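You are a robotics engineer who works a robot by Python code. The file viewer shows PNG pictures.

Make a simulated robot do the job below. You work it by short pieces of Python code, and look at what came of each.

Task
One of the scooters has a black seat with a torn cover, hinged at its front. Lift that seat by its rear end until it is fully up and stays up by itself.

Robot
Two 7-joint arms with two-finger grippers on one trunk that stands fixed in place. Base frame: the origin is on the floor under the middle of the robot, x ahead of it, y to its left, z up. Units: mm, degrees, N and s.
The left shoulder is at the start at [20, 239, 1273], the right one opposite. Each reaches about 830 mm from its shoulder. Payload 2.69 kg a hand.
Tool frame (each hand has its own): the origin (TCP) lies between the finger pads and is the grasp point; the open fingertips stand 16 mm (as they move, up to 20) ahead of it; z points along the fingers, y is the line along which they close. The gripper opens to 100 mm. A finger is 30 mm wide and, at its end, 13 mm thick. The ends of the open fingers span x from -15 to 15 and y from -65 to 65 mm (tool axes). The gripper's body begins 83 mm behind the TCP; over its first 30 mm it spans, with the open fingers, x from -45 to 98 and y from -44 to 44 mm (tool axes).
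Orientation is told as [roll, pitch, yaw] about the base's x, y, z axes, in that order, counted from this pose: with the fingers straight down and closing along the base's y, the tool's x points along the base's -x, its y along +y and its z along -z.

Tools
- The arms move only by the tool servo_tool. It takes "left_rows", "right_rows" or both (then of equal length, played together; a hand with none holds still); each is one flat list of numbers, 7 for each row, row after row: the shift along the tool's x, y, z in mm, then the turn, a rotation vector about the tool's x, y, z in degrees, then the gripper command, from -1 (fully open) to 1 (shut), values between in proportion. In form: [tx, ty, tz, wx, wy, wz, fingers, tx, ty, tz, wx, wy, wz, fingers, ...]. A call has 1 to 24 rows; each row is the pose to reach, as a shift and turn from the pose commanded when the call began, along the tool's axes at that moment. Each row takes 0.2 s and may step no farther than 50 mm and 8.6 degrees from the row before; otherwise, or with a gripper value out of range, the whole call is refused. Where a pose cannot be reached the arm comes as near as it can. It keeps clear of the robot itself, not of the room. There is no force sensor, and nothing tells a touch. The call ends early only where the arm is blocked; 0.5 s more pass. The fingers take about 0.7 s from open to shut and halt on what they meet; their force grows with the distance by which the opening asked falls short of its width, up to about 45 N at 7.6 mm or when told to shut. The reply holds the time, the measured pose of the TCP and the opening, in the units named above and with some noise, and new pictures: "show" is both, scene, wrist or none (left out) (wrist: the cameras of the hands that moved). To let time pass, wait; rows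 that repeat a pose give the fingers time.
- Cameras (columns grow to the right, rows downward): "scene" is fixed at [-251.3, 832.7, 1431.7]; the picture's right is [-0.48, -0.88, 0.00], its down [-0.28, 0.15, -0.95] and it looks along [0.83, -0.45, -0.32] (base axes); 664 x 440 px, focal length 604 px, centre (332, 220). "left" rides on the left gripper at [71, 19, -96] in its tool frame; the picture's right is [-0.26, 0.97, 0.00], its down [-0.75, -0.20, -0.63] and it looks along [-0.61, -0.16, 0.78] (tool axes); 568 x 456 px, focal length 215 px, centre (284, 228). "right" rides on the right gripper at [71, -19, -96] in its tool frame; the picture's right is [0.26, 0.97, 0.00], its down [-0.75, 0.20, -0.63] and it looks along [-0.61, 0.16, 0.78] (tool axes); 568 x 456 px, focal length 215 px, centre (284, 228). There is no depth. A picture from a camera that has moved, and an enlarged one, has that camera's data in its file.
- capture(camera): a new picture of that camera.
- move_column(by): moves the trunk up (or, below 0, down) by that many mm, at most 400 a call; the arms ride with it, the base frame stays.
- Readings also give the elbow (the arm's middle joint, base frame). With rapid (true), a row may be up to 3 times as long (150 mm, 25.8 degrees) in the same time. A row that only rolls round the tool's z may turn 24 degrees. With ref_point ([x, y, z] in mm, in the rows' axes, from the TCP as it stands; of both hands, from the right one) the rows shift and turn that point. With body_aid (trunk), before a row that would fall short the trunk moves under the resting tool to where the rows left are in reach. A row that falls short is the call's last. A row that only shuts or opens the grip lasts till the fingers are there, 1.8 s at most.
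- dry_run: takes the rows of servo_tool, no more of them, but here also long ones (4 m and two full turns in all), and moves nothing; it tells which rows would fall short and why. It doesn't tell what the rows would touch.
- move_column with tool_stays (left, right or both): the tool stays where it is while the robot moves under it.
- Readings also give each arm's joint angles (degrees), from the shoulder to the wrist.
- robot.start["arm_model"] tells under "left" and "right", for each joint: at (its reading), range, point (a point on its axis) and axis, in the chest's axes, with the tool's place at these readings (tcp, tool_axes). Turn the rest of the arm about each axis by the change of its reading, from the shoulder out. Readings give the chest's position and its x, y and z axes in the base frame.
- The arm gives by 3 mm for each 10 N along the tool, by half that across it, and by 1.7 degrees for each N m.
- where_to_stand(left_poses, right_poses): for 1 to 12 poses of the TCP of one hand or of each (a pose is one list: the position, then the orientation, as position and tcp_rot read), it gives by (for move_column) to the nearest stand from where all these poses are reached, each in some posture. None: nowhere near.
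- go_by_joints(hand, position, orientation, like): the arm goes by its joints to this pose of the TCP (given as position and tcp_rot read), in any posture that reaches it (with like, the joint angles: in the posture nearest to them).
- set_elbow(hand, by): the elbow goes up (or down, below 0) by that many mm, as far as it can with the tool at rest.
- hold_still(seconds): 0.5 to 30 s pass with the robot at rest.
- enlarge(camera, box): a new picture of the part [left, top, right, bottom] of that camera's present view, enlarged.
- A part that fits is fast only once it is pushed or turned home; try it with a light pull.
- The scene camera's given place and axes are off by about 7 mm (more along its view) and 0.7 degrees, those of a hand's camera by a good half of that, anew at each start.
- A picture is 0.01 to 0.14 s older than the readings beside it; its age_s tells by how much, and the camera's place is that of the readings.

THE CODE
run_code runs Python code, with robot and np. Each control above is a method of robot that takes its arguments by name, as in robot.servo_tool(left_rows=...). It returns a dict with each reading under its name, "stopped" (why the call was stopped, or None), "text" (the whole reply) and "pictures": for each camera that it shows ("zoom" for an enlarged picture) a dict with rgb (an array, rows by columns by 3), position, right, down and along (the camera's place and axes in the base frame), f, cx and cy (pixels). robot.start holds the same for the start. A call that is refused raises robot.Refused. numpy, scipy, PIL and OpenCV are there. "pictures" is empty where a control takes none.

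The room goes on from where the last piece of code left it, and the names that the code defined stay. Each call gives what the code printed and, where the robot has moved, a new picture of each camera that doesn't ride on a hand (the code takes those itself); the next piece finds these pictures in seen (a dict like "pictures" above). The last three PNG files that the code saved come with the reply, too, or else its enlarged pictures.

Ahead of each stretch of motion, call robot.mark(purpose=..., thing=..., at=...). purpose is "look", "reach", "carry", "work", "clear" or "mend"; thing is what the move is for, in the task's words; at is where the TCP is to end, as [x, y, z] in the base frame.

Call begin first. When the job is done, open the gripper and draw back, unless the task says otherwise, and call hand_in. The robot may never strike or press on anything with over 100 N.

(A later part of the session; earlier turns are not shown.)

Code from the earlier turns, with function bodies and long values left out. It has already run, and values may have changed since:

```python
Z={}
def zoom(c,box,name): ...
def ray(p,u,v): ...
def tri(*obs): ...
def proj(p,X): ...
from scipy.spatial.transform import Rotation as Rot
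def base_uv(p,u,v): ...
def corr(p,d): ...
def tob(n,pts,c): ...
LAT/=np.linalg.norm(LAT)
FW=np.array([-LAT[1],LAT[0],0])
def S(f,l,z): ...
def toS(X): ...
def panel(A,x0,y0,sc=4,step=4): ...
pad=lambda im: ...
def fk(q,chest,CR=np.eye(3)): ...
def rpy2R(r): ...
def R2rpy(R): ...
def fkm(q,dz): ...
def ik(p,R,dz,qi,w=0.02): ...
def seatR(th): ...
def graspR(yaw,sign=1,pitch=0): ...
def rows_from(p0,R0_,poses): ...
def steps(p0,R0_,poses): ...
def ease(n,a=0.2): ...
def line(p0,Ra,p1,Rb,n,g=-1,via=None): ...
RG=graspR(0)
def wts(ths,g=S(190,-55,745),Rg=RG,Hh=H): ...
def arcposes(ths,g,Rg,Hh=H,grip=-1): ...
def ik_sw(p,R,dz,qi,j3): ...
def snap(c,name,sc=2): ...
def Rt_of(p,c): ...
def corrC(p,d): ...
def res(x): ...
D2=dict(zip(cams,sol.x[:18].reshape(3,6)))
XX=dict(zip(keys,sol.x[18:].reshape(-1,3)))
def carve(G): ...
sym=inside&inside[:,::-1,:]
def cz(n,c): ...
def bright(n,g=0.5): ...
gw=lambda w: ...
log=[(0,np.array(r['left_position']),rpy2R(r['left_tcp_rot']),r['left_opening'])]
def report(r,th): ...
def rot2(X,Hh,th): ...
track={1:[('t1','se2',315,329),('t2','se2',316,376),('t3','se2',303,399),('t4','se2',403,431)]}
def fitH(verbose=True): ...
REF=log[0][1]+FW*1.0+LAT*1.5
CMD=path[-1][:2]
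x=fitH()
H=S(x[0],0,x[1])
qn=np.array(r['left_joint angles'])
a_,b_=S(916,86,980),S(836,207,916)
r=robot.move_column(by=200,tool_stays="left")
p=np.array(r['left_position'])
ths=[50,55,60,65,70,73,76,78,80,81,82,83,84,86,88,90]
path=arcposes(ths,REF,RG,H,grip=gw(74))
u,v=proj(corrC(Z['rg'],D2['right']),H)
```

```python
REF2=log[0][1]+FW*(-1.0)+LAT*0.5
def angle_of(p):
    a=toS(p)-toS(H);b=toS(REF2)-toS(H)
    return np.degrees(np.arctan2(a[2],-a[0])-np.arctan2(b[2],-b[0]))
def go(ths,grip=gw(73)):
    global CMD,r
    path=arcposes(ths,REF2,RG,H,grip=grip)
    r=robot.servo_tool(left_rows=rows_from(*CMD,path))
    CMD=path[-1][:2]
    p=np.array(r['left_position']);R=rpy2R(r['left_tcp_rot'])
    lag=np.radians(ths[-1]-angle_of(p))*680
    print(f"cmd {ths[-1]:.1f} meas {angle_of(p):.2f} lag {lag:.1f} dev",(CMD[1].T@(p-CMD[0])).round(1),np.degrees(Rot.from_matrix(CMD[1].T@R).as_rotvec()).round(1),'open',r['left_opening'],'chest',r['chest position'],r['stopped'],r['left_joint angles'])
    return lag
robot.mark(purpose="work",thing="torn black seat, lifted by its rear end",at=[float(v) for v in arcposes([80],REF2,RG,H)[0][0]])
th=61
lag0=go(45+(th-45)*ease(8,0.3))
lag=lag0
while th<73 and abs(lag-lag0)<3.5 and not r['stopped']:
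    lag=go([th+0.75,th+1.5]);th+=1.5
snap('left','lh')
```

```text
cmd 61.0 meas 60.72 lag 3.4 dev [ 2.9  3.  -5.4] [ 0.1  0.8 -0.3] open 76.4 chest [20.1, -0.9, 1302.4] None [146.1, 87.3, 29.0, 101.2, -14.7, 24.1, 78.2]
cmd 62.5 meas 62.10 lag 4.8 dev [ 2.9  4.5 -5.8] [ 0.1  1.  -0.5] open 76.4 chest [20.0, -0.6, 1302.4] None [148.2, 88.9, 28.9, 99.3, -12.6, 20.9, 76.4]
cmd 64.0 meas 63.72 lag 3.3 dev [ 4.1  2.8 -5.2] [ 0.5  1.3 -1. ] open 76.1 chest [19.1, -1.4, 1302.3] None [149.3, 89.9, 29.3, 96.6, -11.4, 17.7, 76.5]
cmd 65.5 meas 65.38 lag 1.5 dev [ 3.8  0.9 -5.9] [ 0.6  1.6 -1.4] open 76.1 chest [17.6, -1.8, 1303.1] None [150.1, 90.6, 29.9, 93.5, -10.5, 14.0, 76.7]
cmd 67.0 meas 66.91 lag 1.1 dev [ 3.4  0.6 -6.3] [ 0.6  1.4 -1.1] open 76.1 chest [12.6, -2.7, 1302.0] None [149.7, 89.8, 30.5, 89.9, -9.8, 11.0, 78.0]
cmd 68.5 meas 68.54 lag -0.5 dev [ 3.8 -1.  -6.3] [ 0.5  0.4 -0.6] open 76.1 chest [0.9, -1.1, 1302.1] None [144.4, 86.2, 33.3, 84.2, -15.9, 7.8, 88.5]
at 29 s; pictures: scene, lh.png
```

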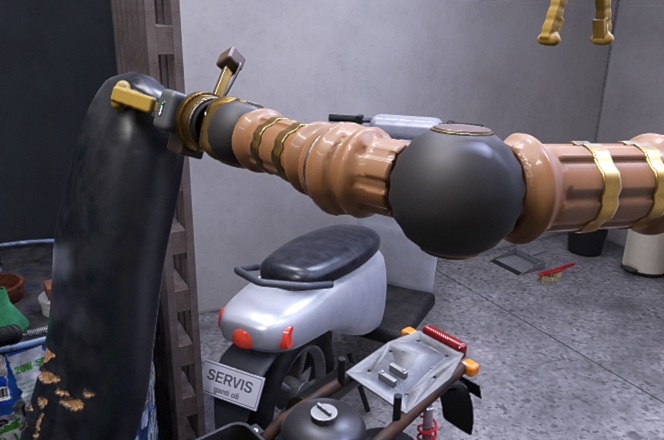

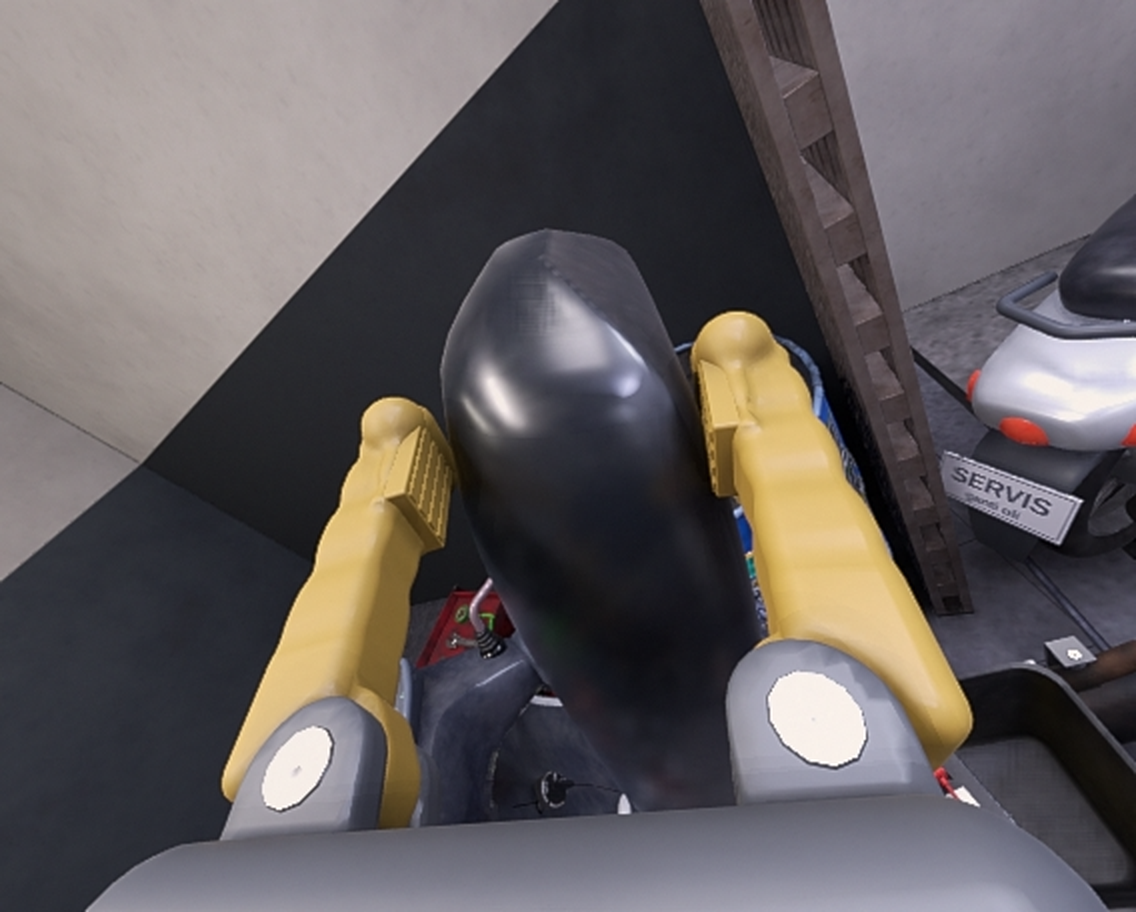

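```python
print(r['text'])
print(toS(r['left_position']),toS(CMD[0]))
ths=[70,72,74,76,78,80,81,82,83,84,86]
print(robot.dry_run(left_rows=rows_from(*CMD,arcposes(ths,REF2,RG,H,grip=gw(73))))['text'])
zoom("scene",[0,300,180,440],"sh2")
snap('right','rh')
```

```text
clock: 29.0
left_position: [557.9, 646.7, 1313.2]
left_tcp_rot: [-91.6, 69.1, 99.6]
left_opening: 76.1
left_joint angles: [144.4, 86.2, 33.3, 84.2, -15.9, 7.8, 88.5]
left_elbow: [64.0, 560.8, 1317.9]
right_position: [426.7, 25.8, 1408.6]
right_tcp_rot: [-0.1, -0.1, -0.1]
right_opening: 100.3
right_joint angles: [151.5, -12.8, 37.1, 55.8, -7.8, -94.0, 37.8]
right_elbow: [187.8, -150.6, 1565.3]
left joints allow a turn about the tool's z of: [360.0, -110.0]
trunk travel left (down, up): [-530.0, 160.0]
chest position: [0.9, -1.1, 1302.1]
chest axes: [[1.0, 0.0001, -0.0003], [-0.0001, 1.0, 0.0014], [0.0003, -0.0014, 1.0]]
[ 670.8  -56.7 1313.2] [ 671.2  -50.4 1309.3]
left hand would fall short: row 10, 11 (row 10: the arm is stretched; short by 10.0 mm and 1.0 degrees; no clear posture reaches the last pose from here; with body_aid the robot looks for a place from which the rows are in reach)
sh2 (440, 664, 3) {'position': array([-251.3,  832.7, 1431.7]), 'right': array([-0.4759, -0.8795,  0.    ]), 'down': array([-0.2844,  0.1539, -0.9463]), 'along': array([ 0.8323, -0.4503, -0.3233]), 'f': 1899.7, 'cx': 1043.4, 'cy': -251.4, 'age_s': 0.107}
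at 29 s; pictures: scene, sh2.png, rh.png
```

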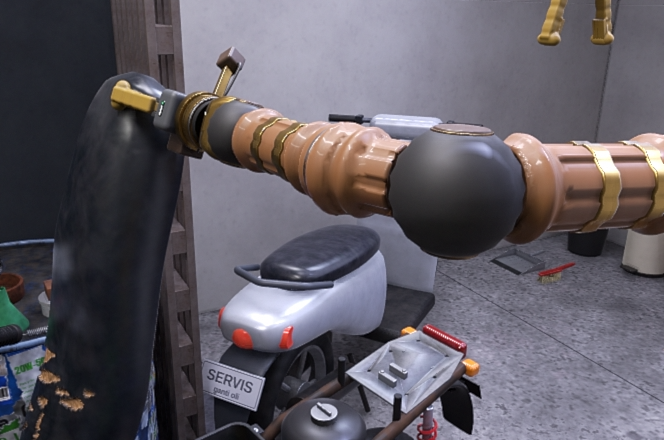

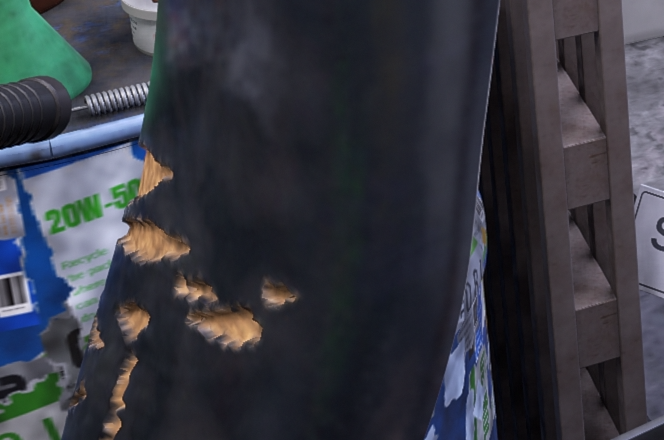

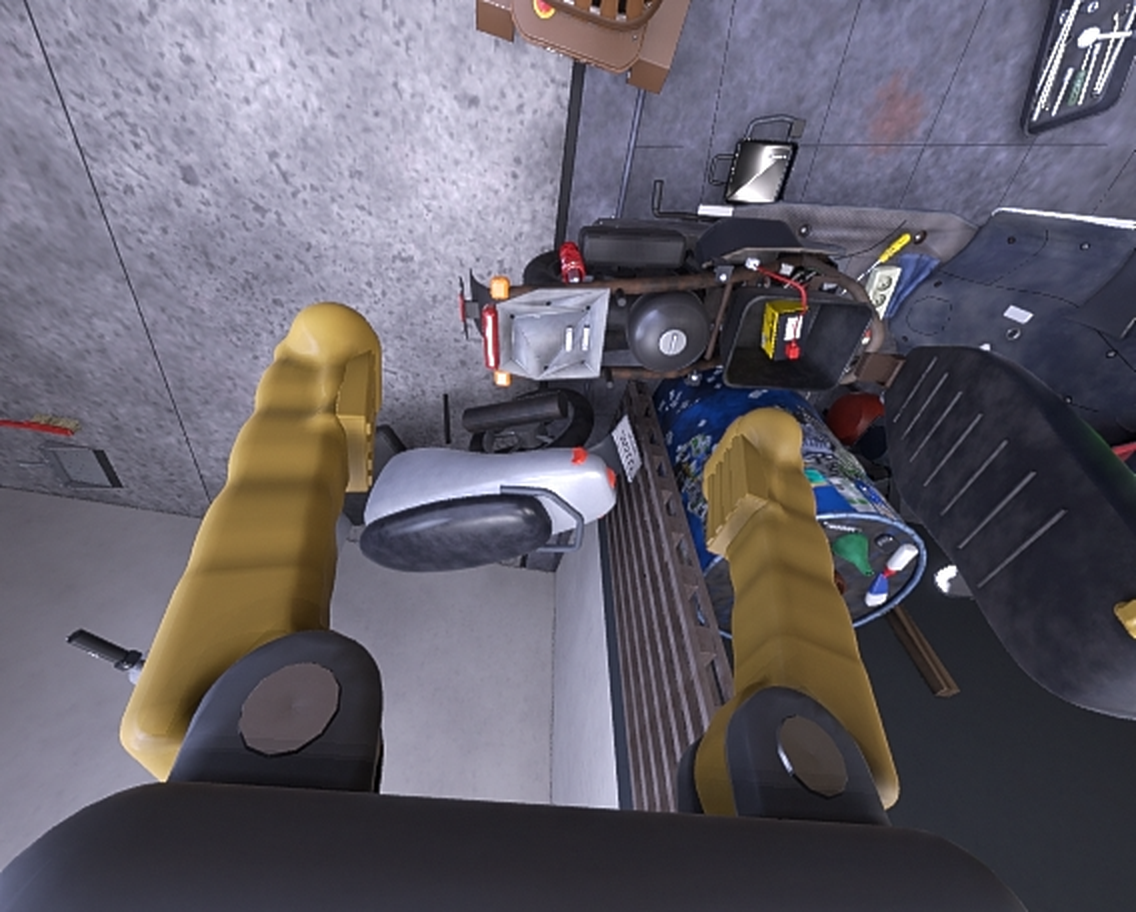

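```python
lag=0
while th<82.5 and lag<5.5 and not r['stopped']:
    st=1.5 if th<79 else 1.0
    lag=go([th+st/2,th+st]);th+=st
snap('left','li')
zoom("scene",[0,300,180,440],"si2")
snap('right','ri')
```

```text
cmd 70.0 meas 70.09 lag -1.1 dev [ 3.7 -1.6 -5.9] [ 0.5  0.3 -0.7] open 76.1 chest [-2.7, -2.0, 1303.6] None [141.5, 85.9, 36.8, 80.3, -18.6, 4.2, 92.9]
cmd 71.5 meas 71.47 lag 0.4 dev [ 4.5 -0.2 -5.4] [ 0.4  0.3 -0.7] open 76.1 chest [-1.4, -1.9, 1303.1] None [131.9, 86.1, 47.6, 76.5, -20.7, 0.6, 95.5]
cmd 73.0 meas 73.15 lag -1.8 dev [ 4.5 -2.4 -5.3] [ 0.5  0.5 -0.6] open 76.1 chest [1.5, -1.7, 1303.7] None [121.1, 86.8, 60.1, 72.9, -16.6, -3.4, 91.7]
cmd 74.5 meas 74.71 lag -2.5 dev [ 2.8 -2.9 -4.4] [ 0.6  0.5 -0.6] open 76.1 chest [3.2, -1.0, 1302.8] None [118.2, 86.6, 63.9, 69.0, -13.0, -7.1, 89.3]
cmd 76.0 meas 76.02 lag -0.2 dev [ 3.7 -0.7 -5.6] [ 0.4  1.  -0.8] open 76.1 chest [18.2, -2.0, 1301.4] None [119.2, 88.5, 65.0, 67.2, -13.2, -10.7, 89.8]
cmd 77.5 meas 77.61 lag -1.2 dev [ 4.  -1.8 -6. ] [ 0.5  1.  -0.8] open 76.1 chest [19.3, -0.9, 1302.8] None [117.7, 87.6, 66.5, 62.6, -9.5, -14.4, 87.8]
cmd 79.0 meas 79.03 lag -0.4 dev [ 5.8 -1.1 -5.9] [ 0.5  0.7 -0.6] open 76.1 chest [19.4, -0.8, 1302.8] None [116.9, 86.0, 66.6, 57.1, -7.1, -18.3, 87.5]
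cmd 80.0 meas 80.21 lag -2.4 dev [ 3.8 -3.  -7.2] [ 0.6  0.8 -0.7] open 76.1 chest [19.8, -0.5, 1302.8] None [115.4, 84.6, 67.3, 52.4, -4.0, -21.6, 86.1]
cmd 81.0 meas 81.17 lag -2.0 dev [ 4.9 -2.7 -7.3] [ 0.6  0.5 -0.7] open 76.1 chest [19.8, -0.9, 1302.6] None [114.7, 82.9, 67.1, 47.4, -2.4, -24.9, 86.4]
cmd 82.0 meas 82.27 lag -3.3 dev [ 5.9 -4.2 -5.9] [ 0.5  0.3 -0.5] open 76.1 chest [19.4, -0.8, 1302.6] None [112.8, 80.5, 67.2, 41.0, 0.4, -28.9, 86.0]
cmd 83.0 meas 83.41 lag -4.9 dev [ 5.  -5.6 -6.3] [ 0.3  0.4 -0.7] open 76.1 chest [19.4, -0.6, 1302.0] None [109.2, 76.9, 68.0, 31.9, 4.5, -34.5, 85.5]
si2 (440, 664, 3) {'position': array([-251.3,  832.7, 1431.7]), 'right': array([-0.4759, -0.8795,  0.    ]), 'down': array([-0.2844,  0.1539, -0.9463]), 'along': array([ 0.8323, -0.4503, -0.3233]), 'f': 1899.7, 'cx': 1043.4, 'cy': -251.4, 'age_s': 0.105}
at 41 s; pictures: scene, li.png, si2.png, ri.png
```

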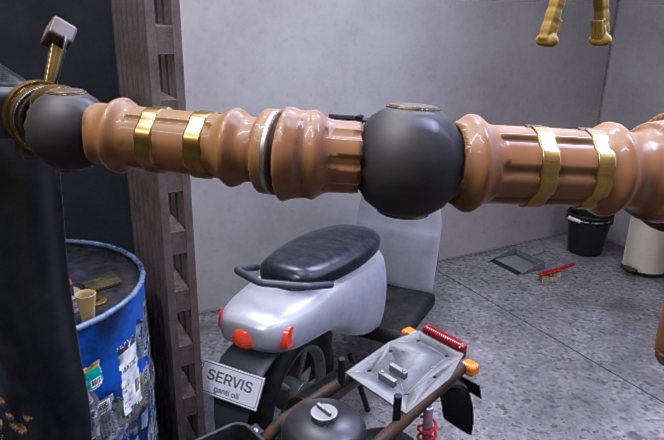

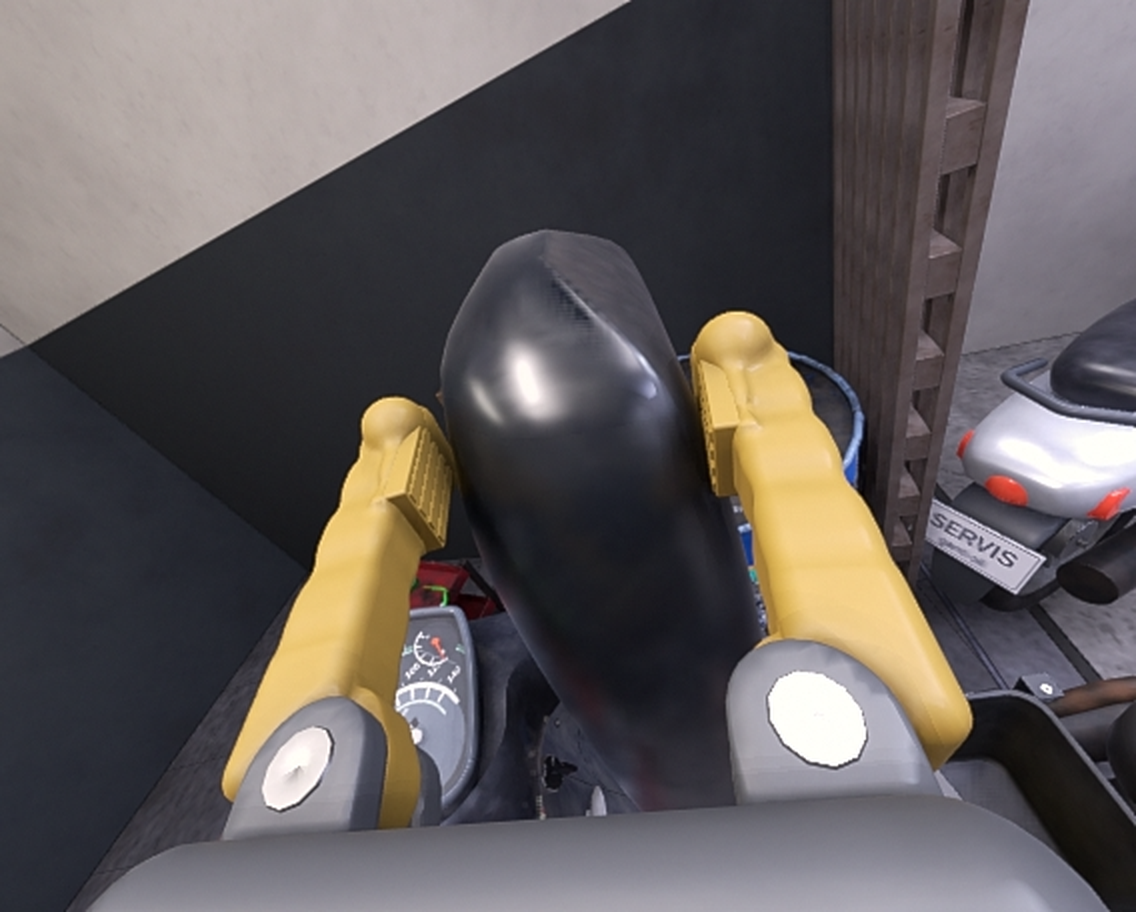

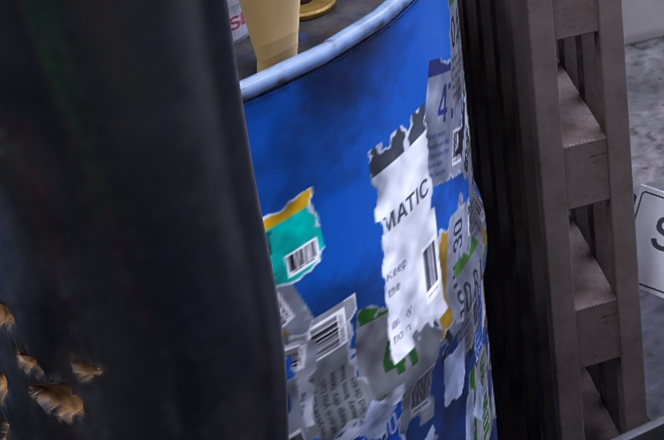

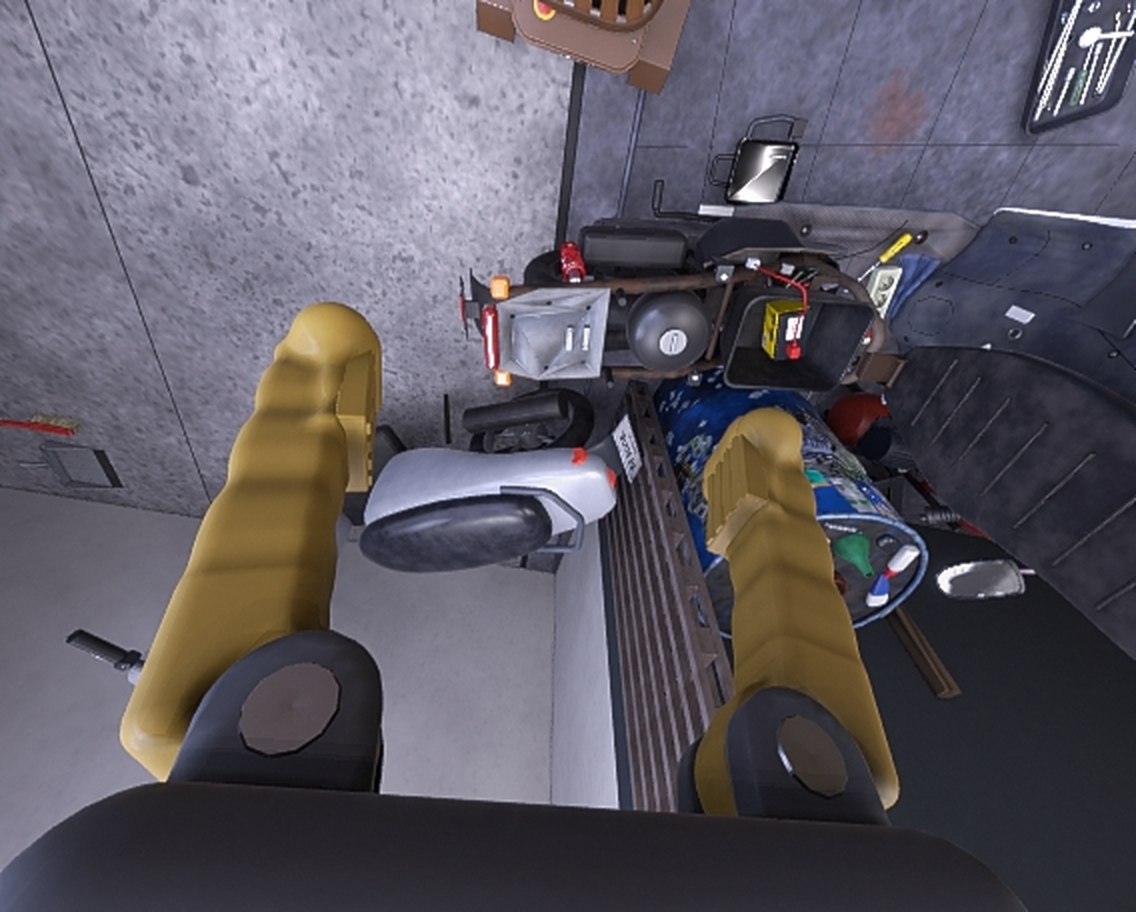

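```python
print(r['text'])
def tpose(th,al,dy=0,dz=0,dx=0):
    R=seatR(th)@RG
    R2=R@Rot.from_rotvec([np.radians(al),0,0]).as_matrix()
    p=rot2(REF2,H,th)+R@np.array([dx,0,dz])+R2[:,1]*dy
    return p,R2
for al in [15,22,30]:
    path=[tpose(83,al/2,al*0.2,-3)+(gw(92),)]+[tpose(t,al,al*0.4,-4)+(gw(92),) for t in [83,84,85,86,87,88,89,90,91,92,93]]
    print(al,robot.dry_run(left_rows=rows_from(*CMD,path))['text'])
zoom("left",[180,260,330,420],"li1");bright('li1',0.6)
zoom("right",[430,150,568,330],"ri1");bright('ri1',0.6)
```

```text
clock: 41.0
left_position: [525.0, 819.5, 1335.4]
left_tcp_rot: [-94.2, 83.7, 96.9]
left_opening: 76.1
left_joint angles: [109.2, 76.9, 68.0, 31.9, 4.5, -34.5, 85.5]
left_elbow: [117.8, 547.6, 1327.2]
right_position: [427.6, 27.2, 1407.9]
right_tcp_rot: [-0.2, 0.0, -0.1]
right_opening: 100.3
right_joint angles: [155.4, -11.8, 38.1, 61.1, -7.1, -91.9, 38.9]
right_elbow: [172.8, -156.1, 1578.2]
left joints allow a turn about the tool's z of: [260.0, -90.0]
trunk travel left (down, up): [-530.0, 160.0]
chest position: [19.4, -0.6, 1302.0]
chest axes: [[0.9999, 0.0002, -0.0146], [-0.0001, 1.0, 0.0007], [0.0146, -0.0007, 0.9999]]
15 left hand would fall short: row 8, 9, 10, 11, 12 (row 8: the arm is stretched; short by 13.0 mm and 1.0 degrees; no clear posture reaches the last pose from here; with body_aid the robot looks for a place from which the rows are in reach)
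22 left hand would fall short: row 9, 10, 11, 12 (row 9: the arm is stretched; short by 8.0 mm and 1.0 degrees; no clear posture reaches the last pose from here; with body_aid the robot looks for a place from which the rows are in reach)
30 left hand would fall short: row 10, 11, 12 (row 10: the arm is stretched; short by 6.0 mm and 1.0 degrees; no clear posture reaches the last pose from here; with body_aid the robot looks for a place from which the rows are in reach)
li1 (456, 568, 3) {'position': array([ 436.7,  775. , 1402.2]), 'right': array([ 0.1841, -0.9142, -0.3609]), 'down': array([-0.6662,  0.154 , -0.7298]), 'along': array([ 0.7228,  0.3748, -0.5806]), 'f': 612.6, 'cx': 366.6, 'cy': -91.2, 'age_s': 0.039}
ri1 (456, 568, 3) {'position': array([ 355.4,    6.7, 1503.4]), 'right': array([-0.2585,  0.966 , -0.0031]), 'down': array([0.7491, 0.2025, 0.6309]), 'along': array([ 0.61  ,  0.1607, -0.7759]), 'f': 544.5, 'cx': -151.5, 'cy': 197.6, 'age_s': 0.023}
at 41 s; pictures: scene, li1.png, ri1.png
```

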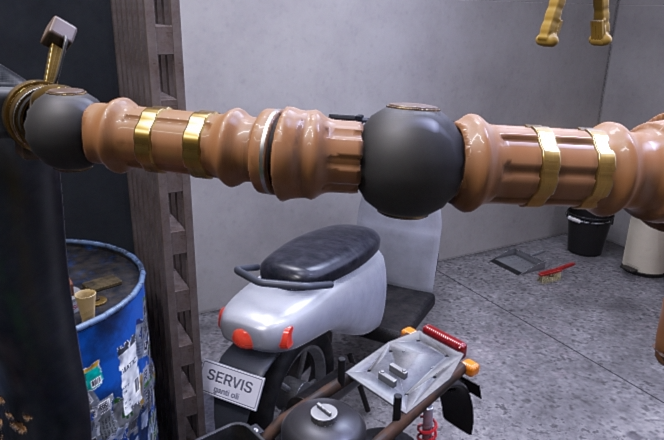

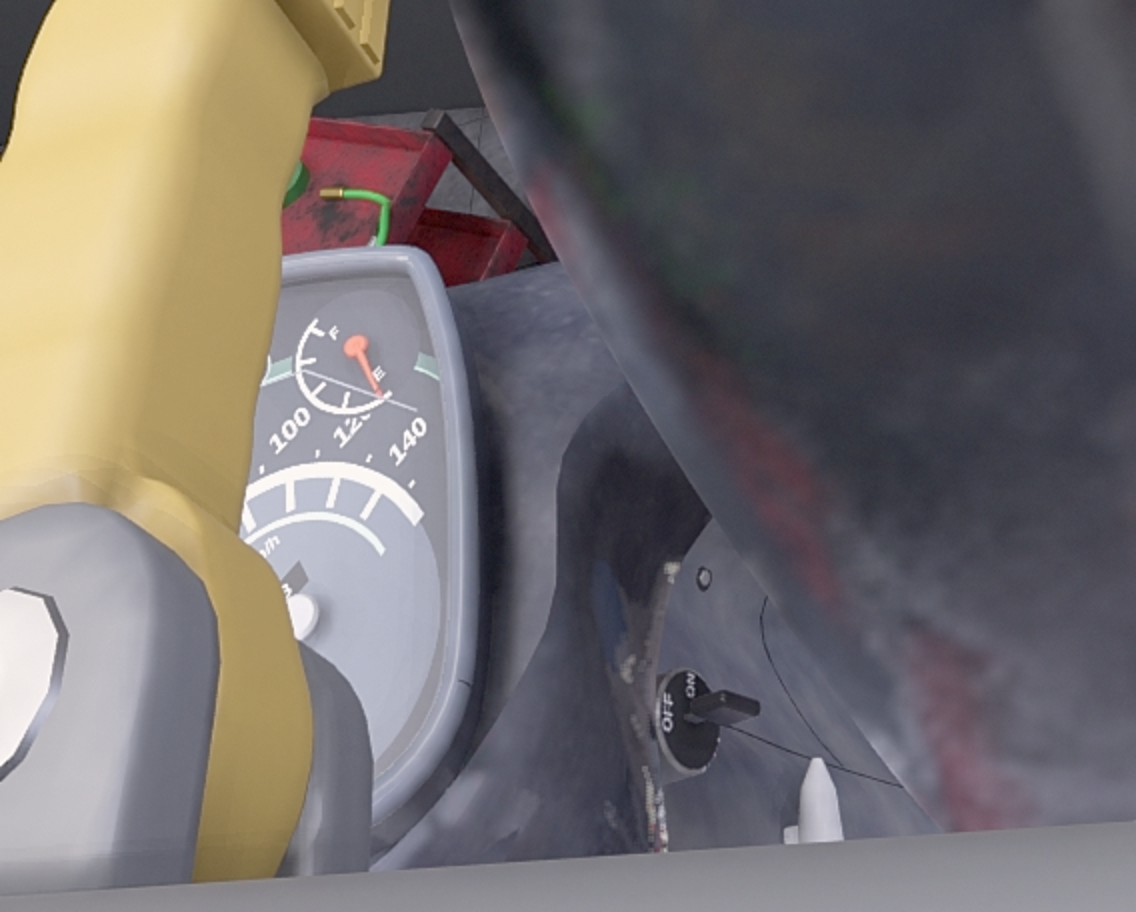

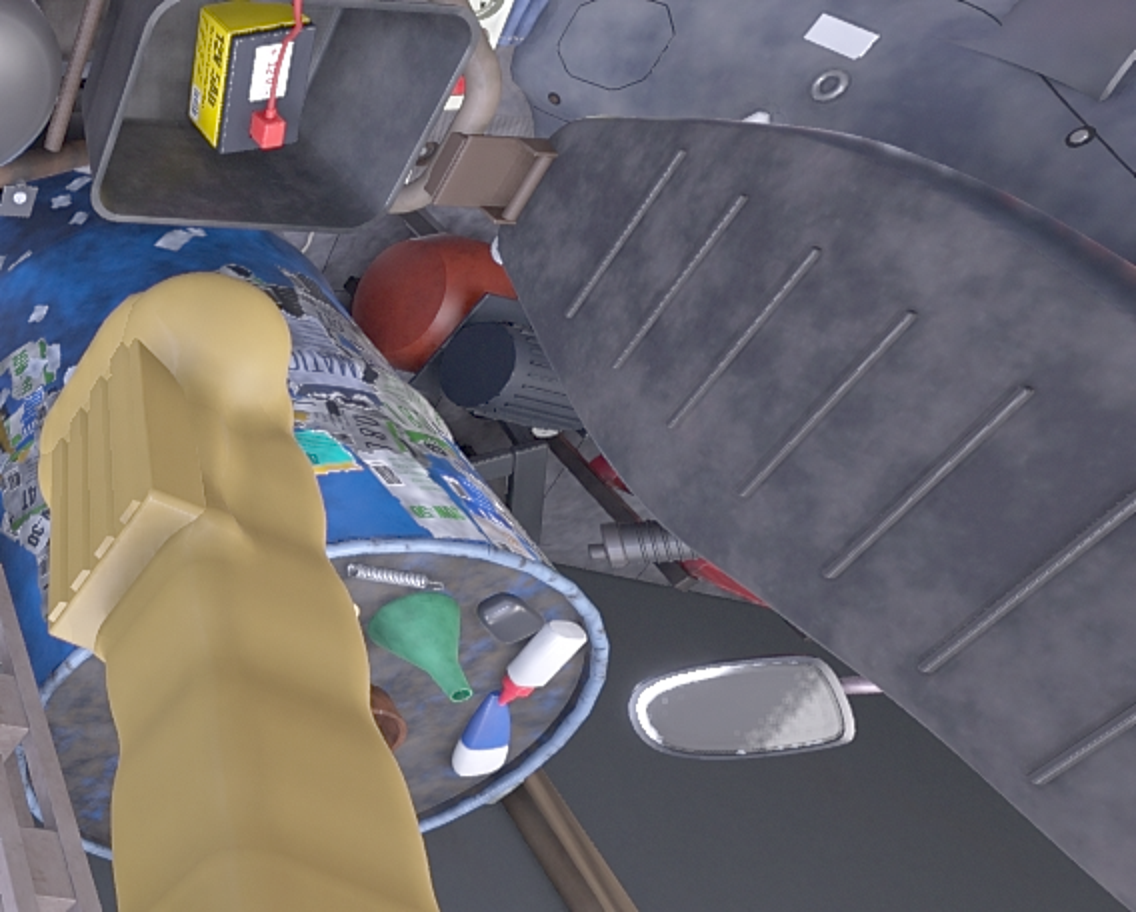

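```python
ss=ease(6,0.35)
path=[]
for i,s in enumerate(ss):
    path.append(tpose(83+1.0*s,25*s,9.5*s,-4*s)+(gw(min(94,84+5*i)),))
print(steps(*CMD,path))
robot.mark(purpose="work",thing="torn black seat, eased on to its stop",at=[float(v) for v in tpose(87,25,9.5,-4)[0]])
r=robot.servo_tool(left_rows=rows_from(*CMD,path));CMD=path[-1][:2];th=84
def dev():
    p=np.array(r['left_position']);R=rpy2R(r['left_tcp_rot'])
    d=(seatR(th)@RG).T@(p-CMD[0])
    print(th,'dev seat axes',d.round(1),np.degrees(Rot.from_matrix(CMD[1].T@R).as_rotvec()).round(1),'open',r['left_opening'],'chest',r['chest position'],r['stopped'],r['left_joint angles'])
    return d[1]
dev()
snap('left','lj')
zoom("scene",[0,300,180,440],"sj2")
zoom("right",[430,150,568,330],"rj1");bright('rj1',0.6)
```

```text
[(0.4, 2.2), (0.7, 4.8), (0.7, 5.6), (0.8, 5.6), (1.0, 4.8), (0.5, 2.2)]
84 dev seat axes [ 4.3 -0.9  0.1] [-0.1 -0.  -0.1] open 93.7 chest [21.7, 0.1, 1302.1] None [90.7, 84.5, 94.6, 61.5, 3.4, 12.5, 78.5]
sj2 (440, 664, 3) {'position': array([-251.3,  832.7, 1431.7]), 'right': array([-0.4759, -0.8795,  0.    ]), 'down': array([-0.2844,  0.1539, -0.9463]), 'along': array([ 0.8323, -0.4503, -0.3233]), 'f': 1899.7, 'cx': 1043.4, 'cy': -251.4, 'age_s': 0.088}
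rj1 (456, 568, 3) {'position': array([ 357.9,    8.2, 1502.4]), 'right': array([-0.2564,  0.9666, -0.0018]), 'down': array([0.7522, 0.2007, 0.6277]), 'along': array([ 0.6071,  0.1596, -0.7784]), 'f': 544.5, 'cx': -151.5, 'cy': 197.6, 'age_s': 0.039}
at 43 s; pictures: scene, lj.png, sj2.png, rj1.png
```

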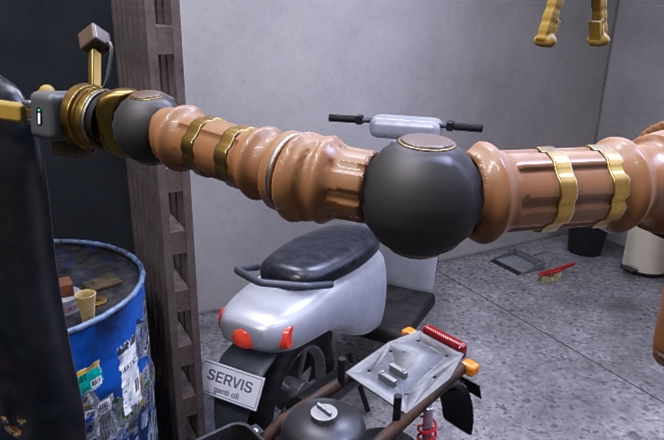

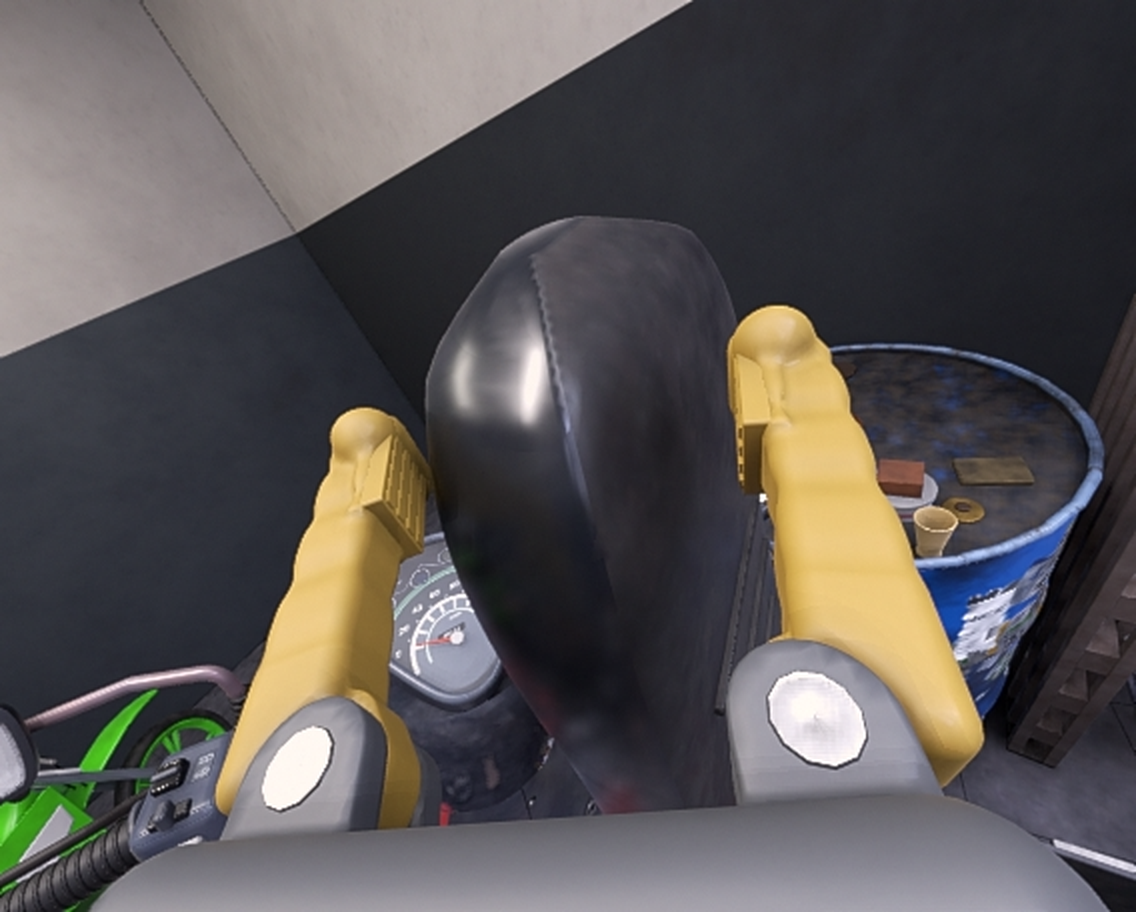

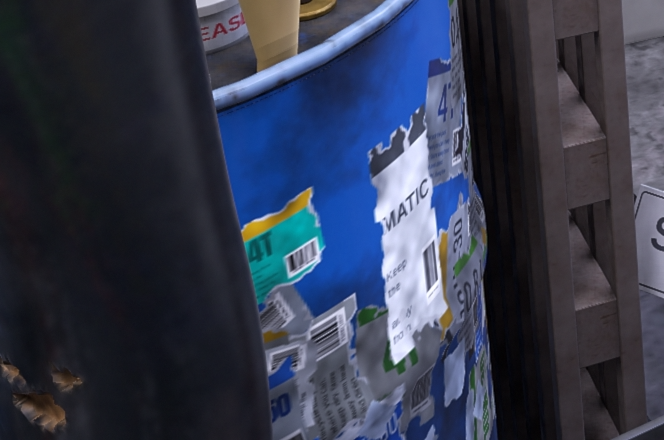

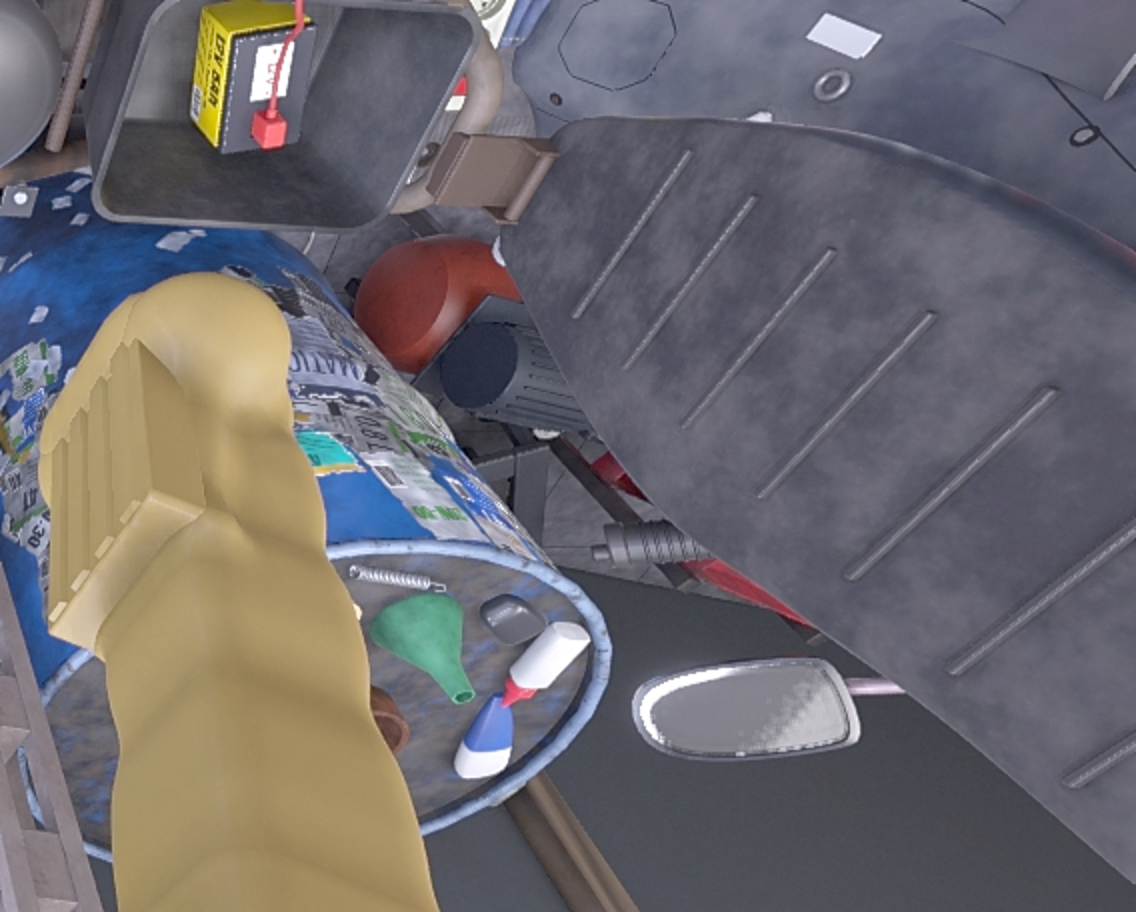

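```python
def edge(p,rows=range(150,185)):
    a=p['rgb'].astype(float);out=[]
    for v in rows:
        b=(a[v,:,2]-a[v,:,0])
        i=np.argmax(b[:400]>60); out.append(i)
    return np.mean(out)
def ang_t4(nm,u,v):
    p=cz(nm,'scene');t=np.arange(60,100,0.05)
    return t[np.argmin([np.linalg.norm(proj(p,rot2(XX['t4'],H,a))-[u,v]) for a in t])]
print(ang_t4('sh2',279,293),ang_t4('si2',87,369),ang_t4('sj2',67,380))
e0=edge(Z['si2']);e1=edge(Z['sj2']);print(e0,e1)
pxdeg=(e0-e1)/(ang_t4('sj2',67,380)-ang_t4('si2',87,369));print(pxdeg)
def look():
    return edge(robot.enlarge(camera="scene",box=[0,300,180,440])['pictures']['zoom'])
prev=e1
while th<89:
    path=[tpose(th+s,25,9.5,-4)+(gw(94),) for s in [0.4,0.8,1.0]]
    r=robot.servo_tool(left_rows=rows_from(*CMD,path));CMD=path[-1][:2];th+=1
    d=dev();e=look();print('edge',e,'moved deg',(prev-e)/pxdeg)
    if (prev-e)/pxdeg<0.6 or d>4 or r['stopped']: break
    prev=e
snap('left','lk')
zoom("scene",[0,300,180,440],"sk2")
zoom("right",[430,150,568,330],"rk1");bright('rk1',0.6)
```

```text
68.59999999999951 83.49999999999866 84.99999999999858
252.97142857142856 226.65714285714284
17.542857142858143
85 dev seat axes [ 4.1 -0.4  0.1] [-0.3  0.3 -0.2] open 93.7 chest [21.7, 0.1, 1302.1] None [92.1, 83.7, 93.2, 58.1, 5.2, 9.9, 77.7]
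edge 226.65714285714284 moved deg 0.0
sk2 (440, 664, 3) {'position': array([-251.3,  832.7, 1431.7]), 'right': array([-0.4759, -0.8795,  0.    ]), 'down': array([-0.2844,  0.1539, -0.9463]), 'along': array([ 0.8323, -0.4503, -0.3233]), 'f': 1899.7, 'cx': 1043.4, 'cy': -251.4, 'age_s': 0.105}
rk1 (456, 568, 3) {'position': array([ 357.9,    8.2, 1502.4]), 'right': array([-0.2564,  0.9666, -0.0017]), 'down': array([0.7521, 0.2006, 0.6278]), 'along': array([ 0.6071,  0.1597, -0.7784]), 'f': 544.5, 'cx': -151.5, 'cy': 197.6, 'age_s': 0.022}
at 44 s; pictures: scene, lk.png, sk2.png, rk1.png
```

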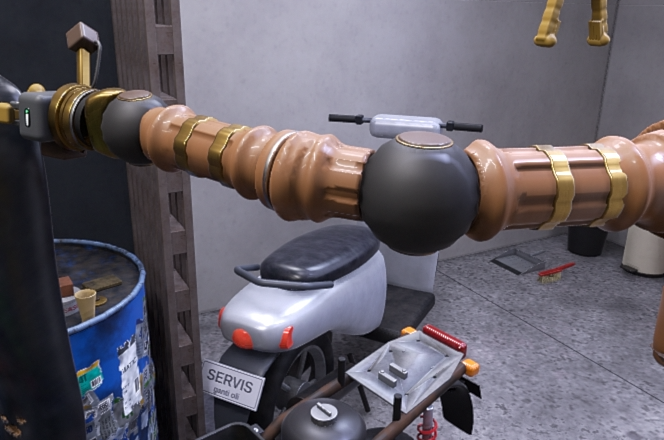

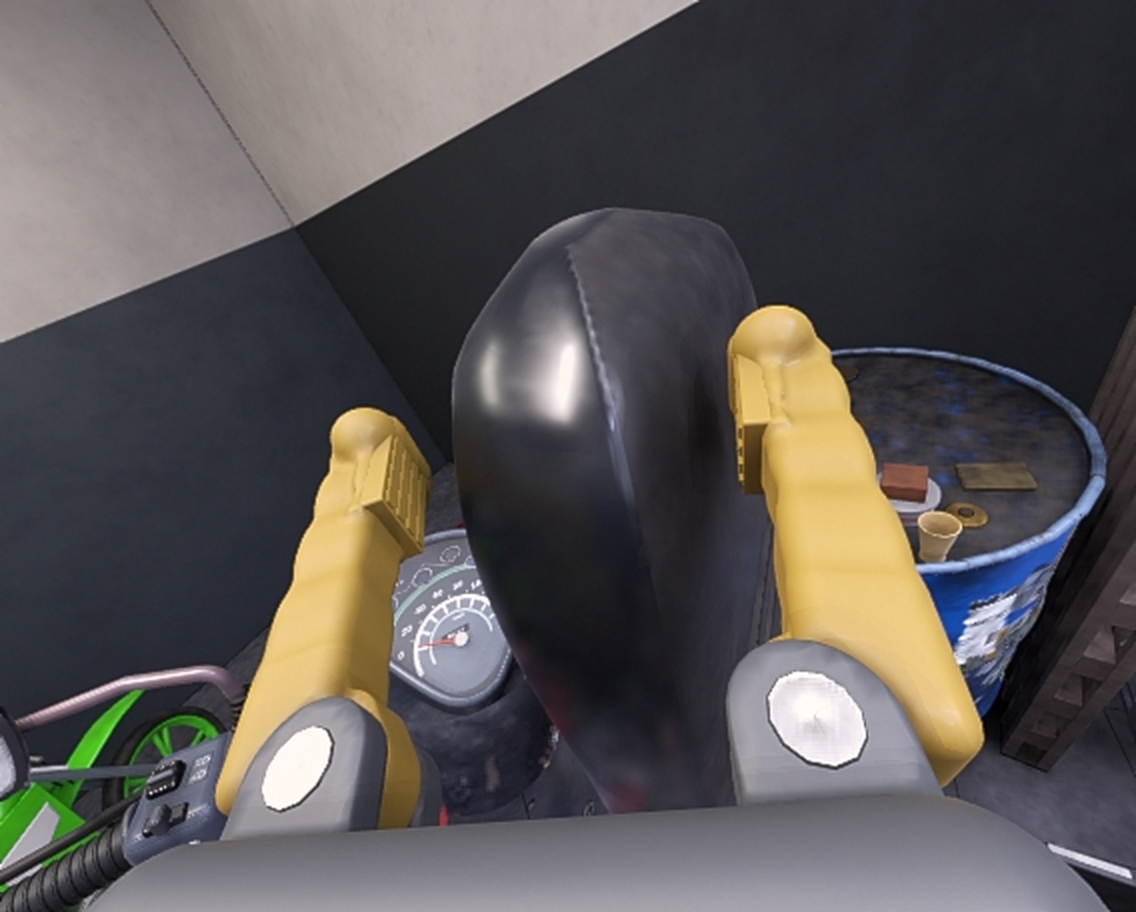

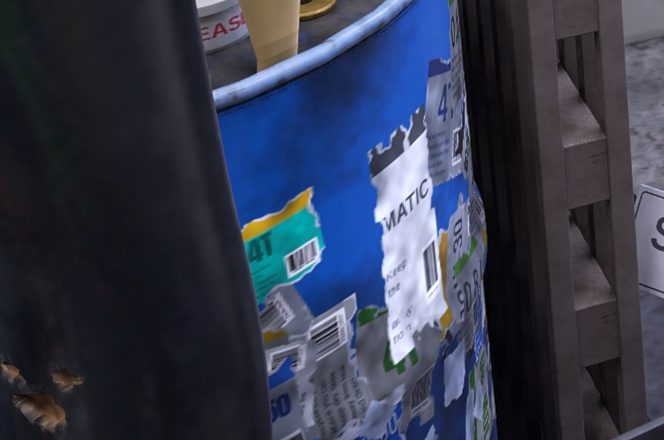

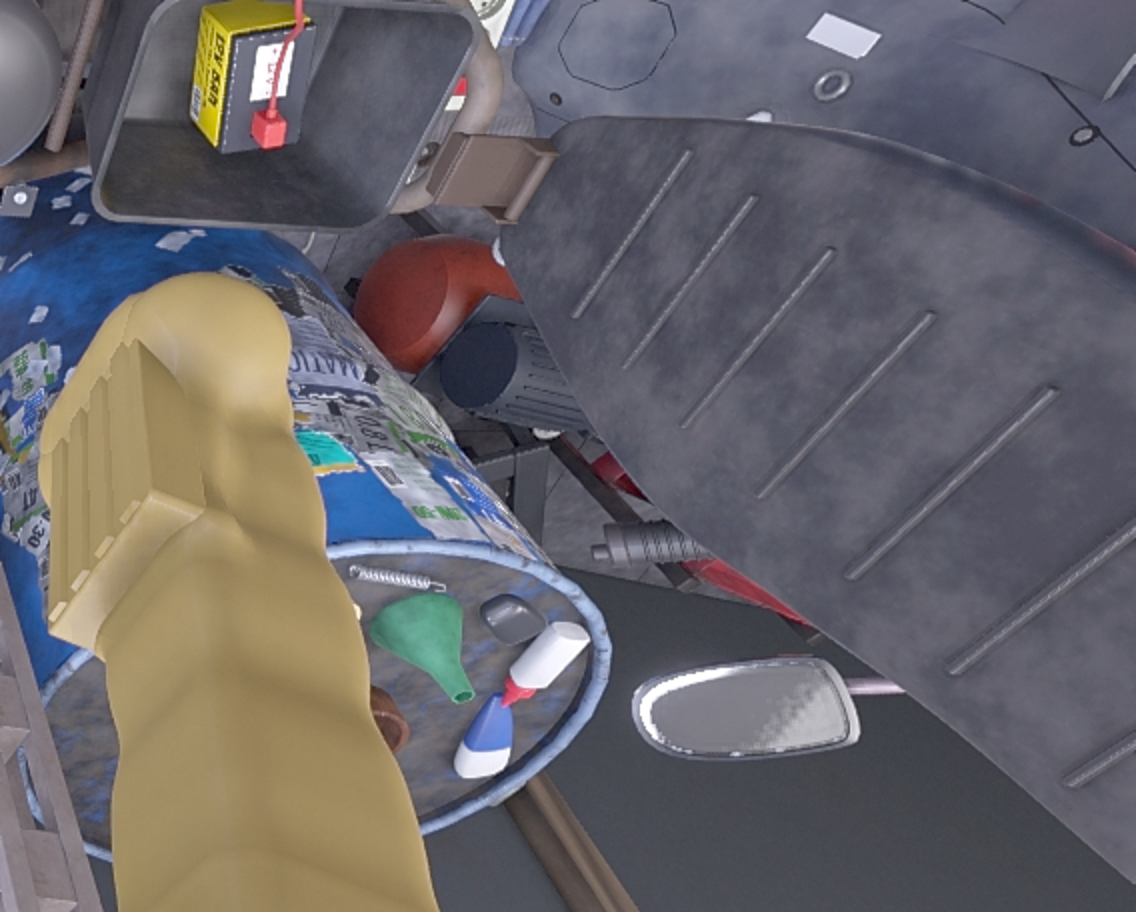

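```python
path=[tpose(th+s,25,9.5,-4)+(gw(94),) for s in [0.3,0.6]]
r=robot.servo_tool(left_rows=rows_from(*CMD,path));CMD=path[-1][:2];th+=0.6
d=dev();e=look();print('edge',e,'moved deg',(prev-e)/pxdeg)
snap('left','ll')
```

```text
85.6 dev seat axes [2.6 0.2 0.3] [-0.2  0.2 -0.3] open 93.7 chest [21.9, -0.0, 1302.1] None [94.3, 83.0, 90.7, 55.6, 7.8, 8.1, 76.2]
edge 226.62857142857143 moved deg 0.0016286644951128953
at 44 s; pictures: scene, ll.png
```

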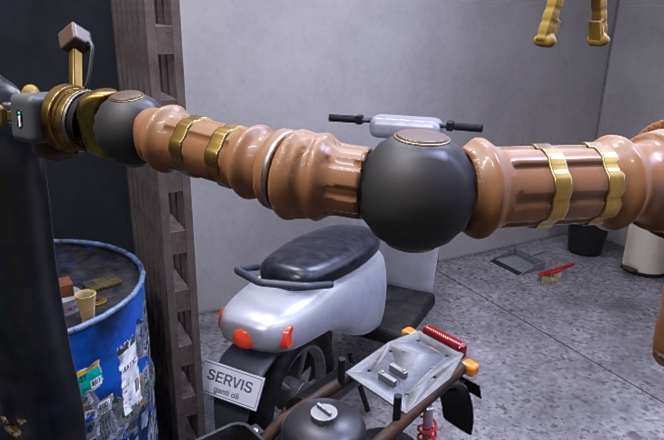

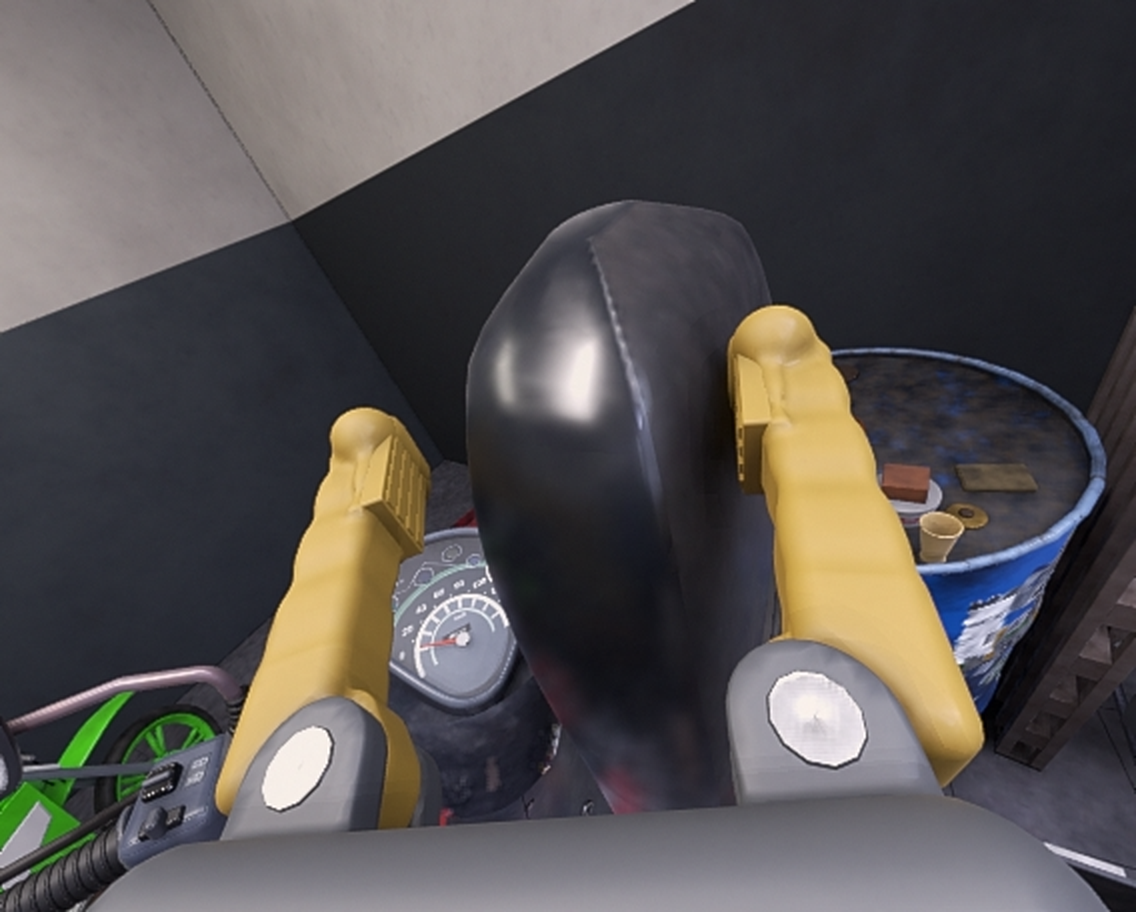

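```python
p0,Rr=CMD
path=[]
for s in ease(9,0.35):
    back=190*s
    path.append((p0+Rr@np.array([0,7*min(1,back/25),-back]),Rr,-1))
print(steps(*CMD,path))
print(robot.dry_run(left_rows=rows_from(*CMD,path))['text'])
robot.mark(purpose="clear",thing="torn black seat",at=[float(v) for v in path[-1][0]])
r=robot.servo_tool(left_rows=rows_from(*CMD,path));CMD=path[-1][:2];print(r['text'])
print('edge',look())
r=robot.hold_still(seconds=2)
print('edge after 2 s',look())
snap('left','lm');snap('right','rm');snap('scene','sm')
```

```text
[(9.0, 0.0), (18.2, 0.0), (26.5, 0.0), (28.1, 0.0), (28.1, 0.0), (28.1, 0.0), (26.5, 0.0), (17.6, 0.0), (8.7, 0.0)]
every row is in reach
clock: 46.8
left_position: [377.9, 720.4, 1324.1]
left_tcp_rot: [-118.3, 85.7, 97.6]
left_opening: 100.0
left_joint angles: [92.6, 117.6, 91.4, 111.2, 1.3, 29.1, 83.9]
left_elbow: [-100.7, 536.1, 1297.8]
right_position: [431.1, 27.3, 1405.6]
right_tcp_rot: [-0.2, 0.1, -0.1]
right_opening: 100.3
right_joint angles: [155.4, -11.7, 38.1, 61.7, -7.1, -91.4, 38.9]
right_elbow: [166.8, -154.5, 1577.8]
left joints allow a turn about the tool's z of: [360.0, -160.0]
trunk travel left (down, up): [-530.0, 160.0]
chest position: [22.1, -0.9, 1304.1]
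chest axes: [[0.9999, 0.0, -0.0172], [0.0, 1.0, -0.0001], [0.0172, 0.0001, 0.9999]]
edge 226.68571428571428
edge after 2 s 226.68571428571428
at 49 s; pictures: scene, lm.png, rm.png, sm.png
```

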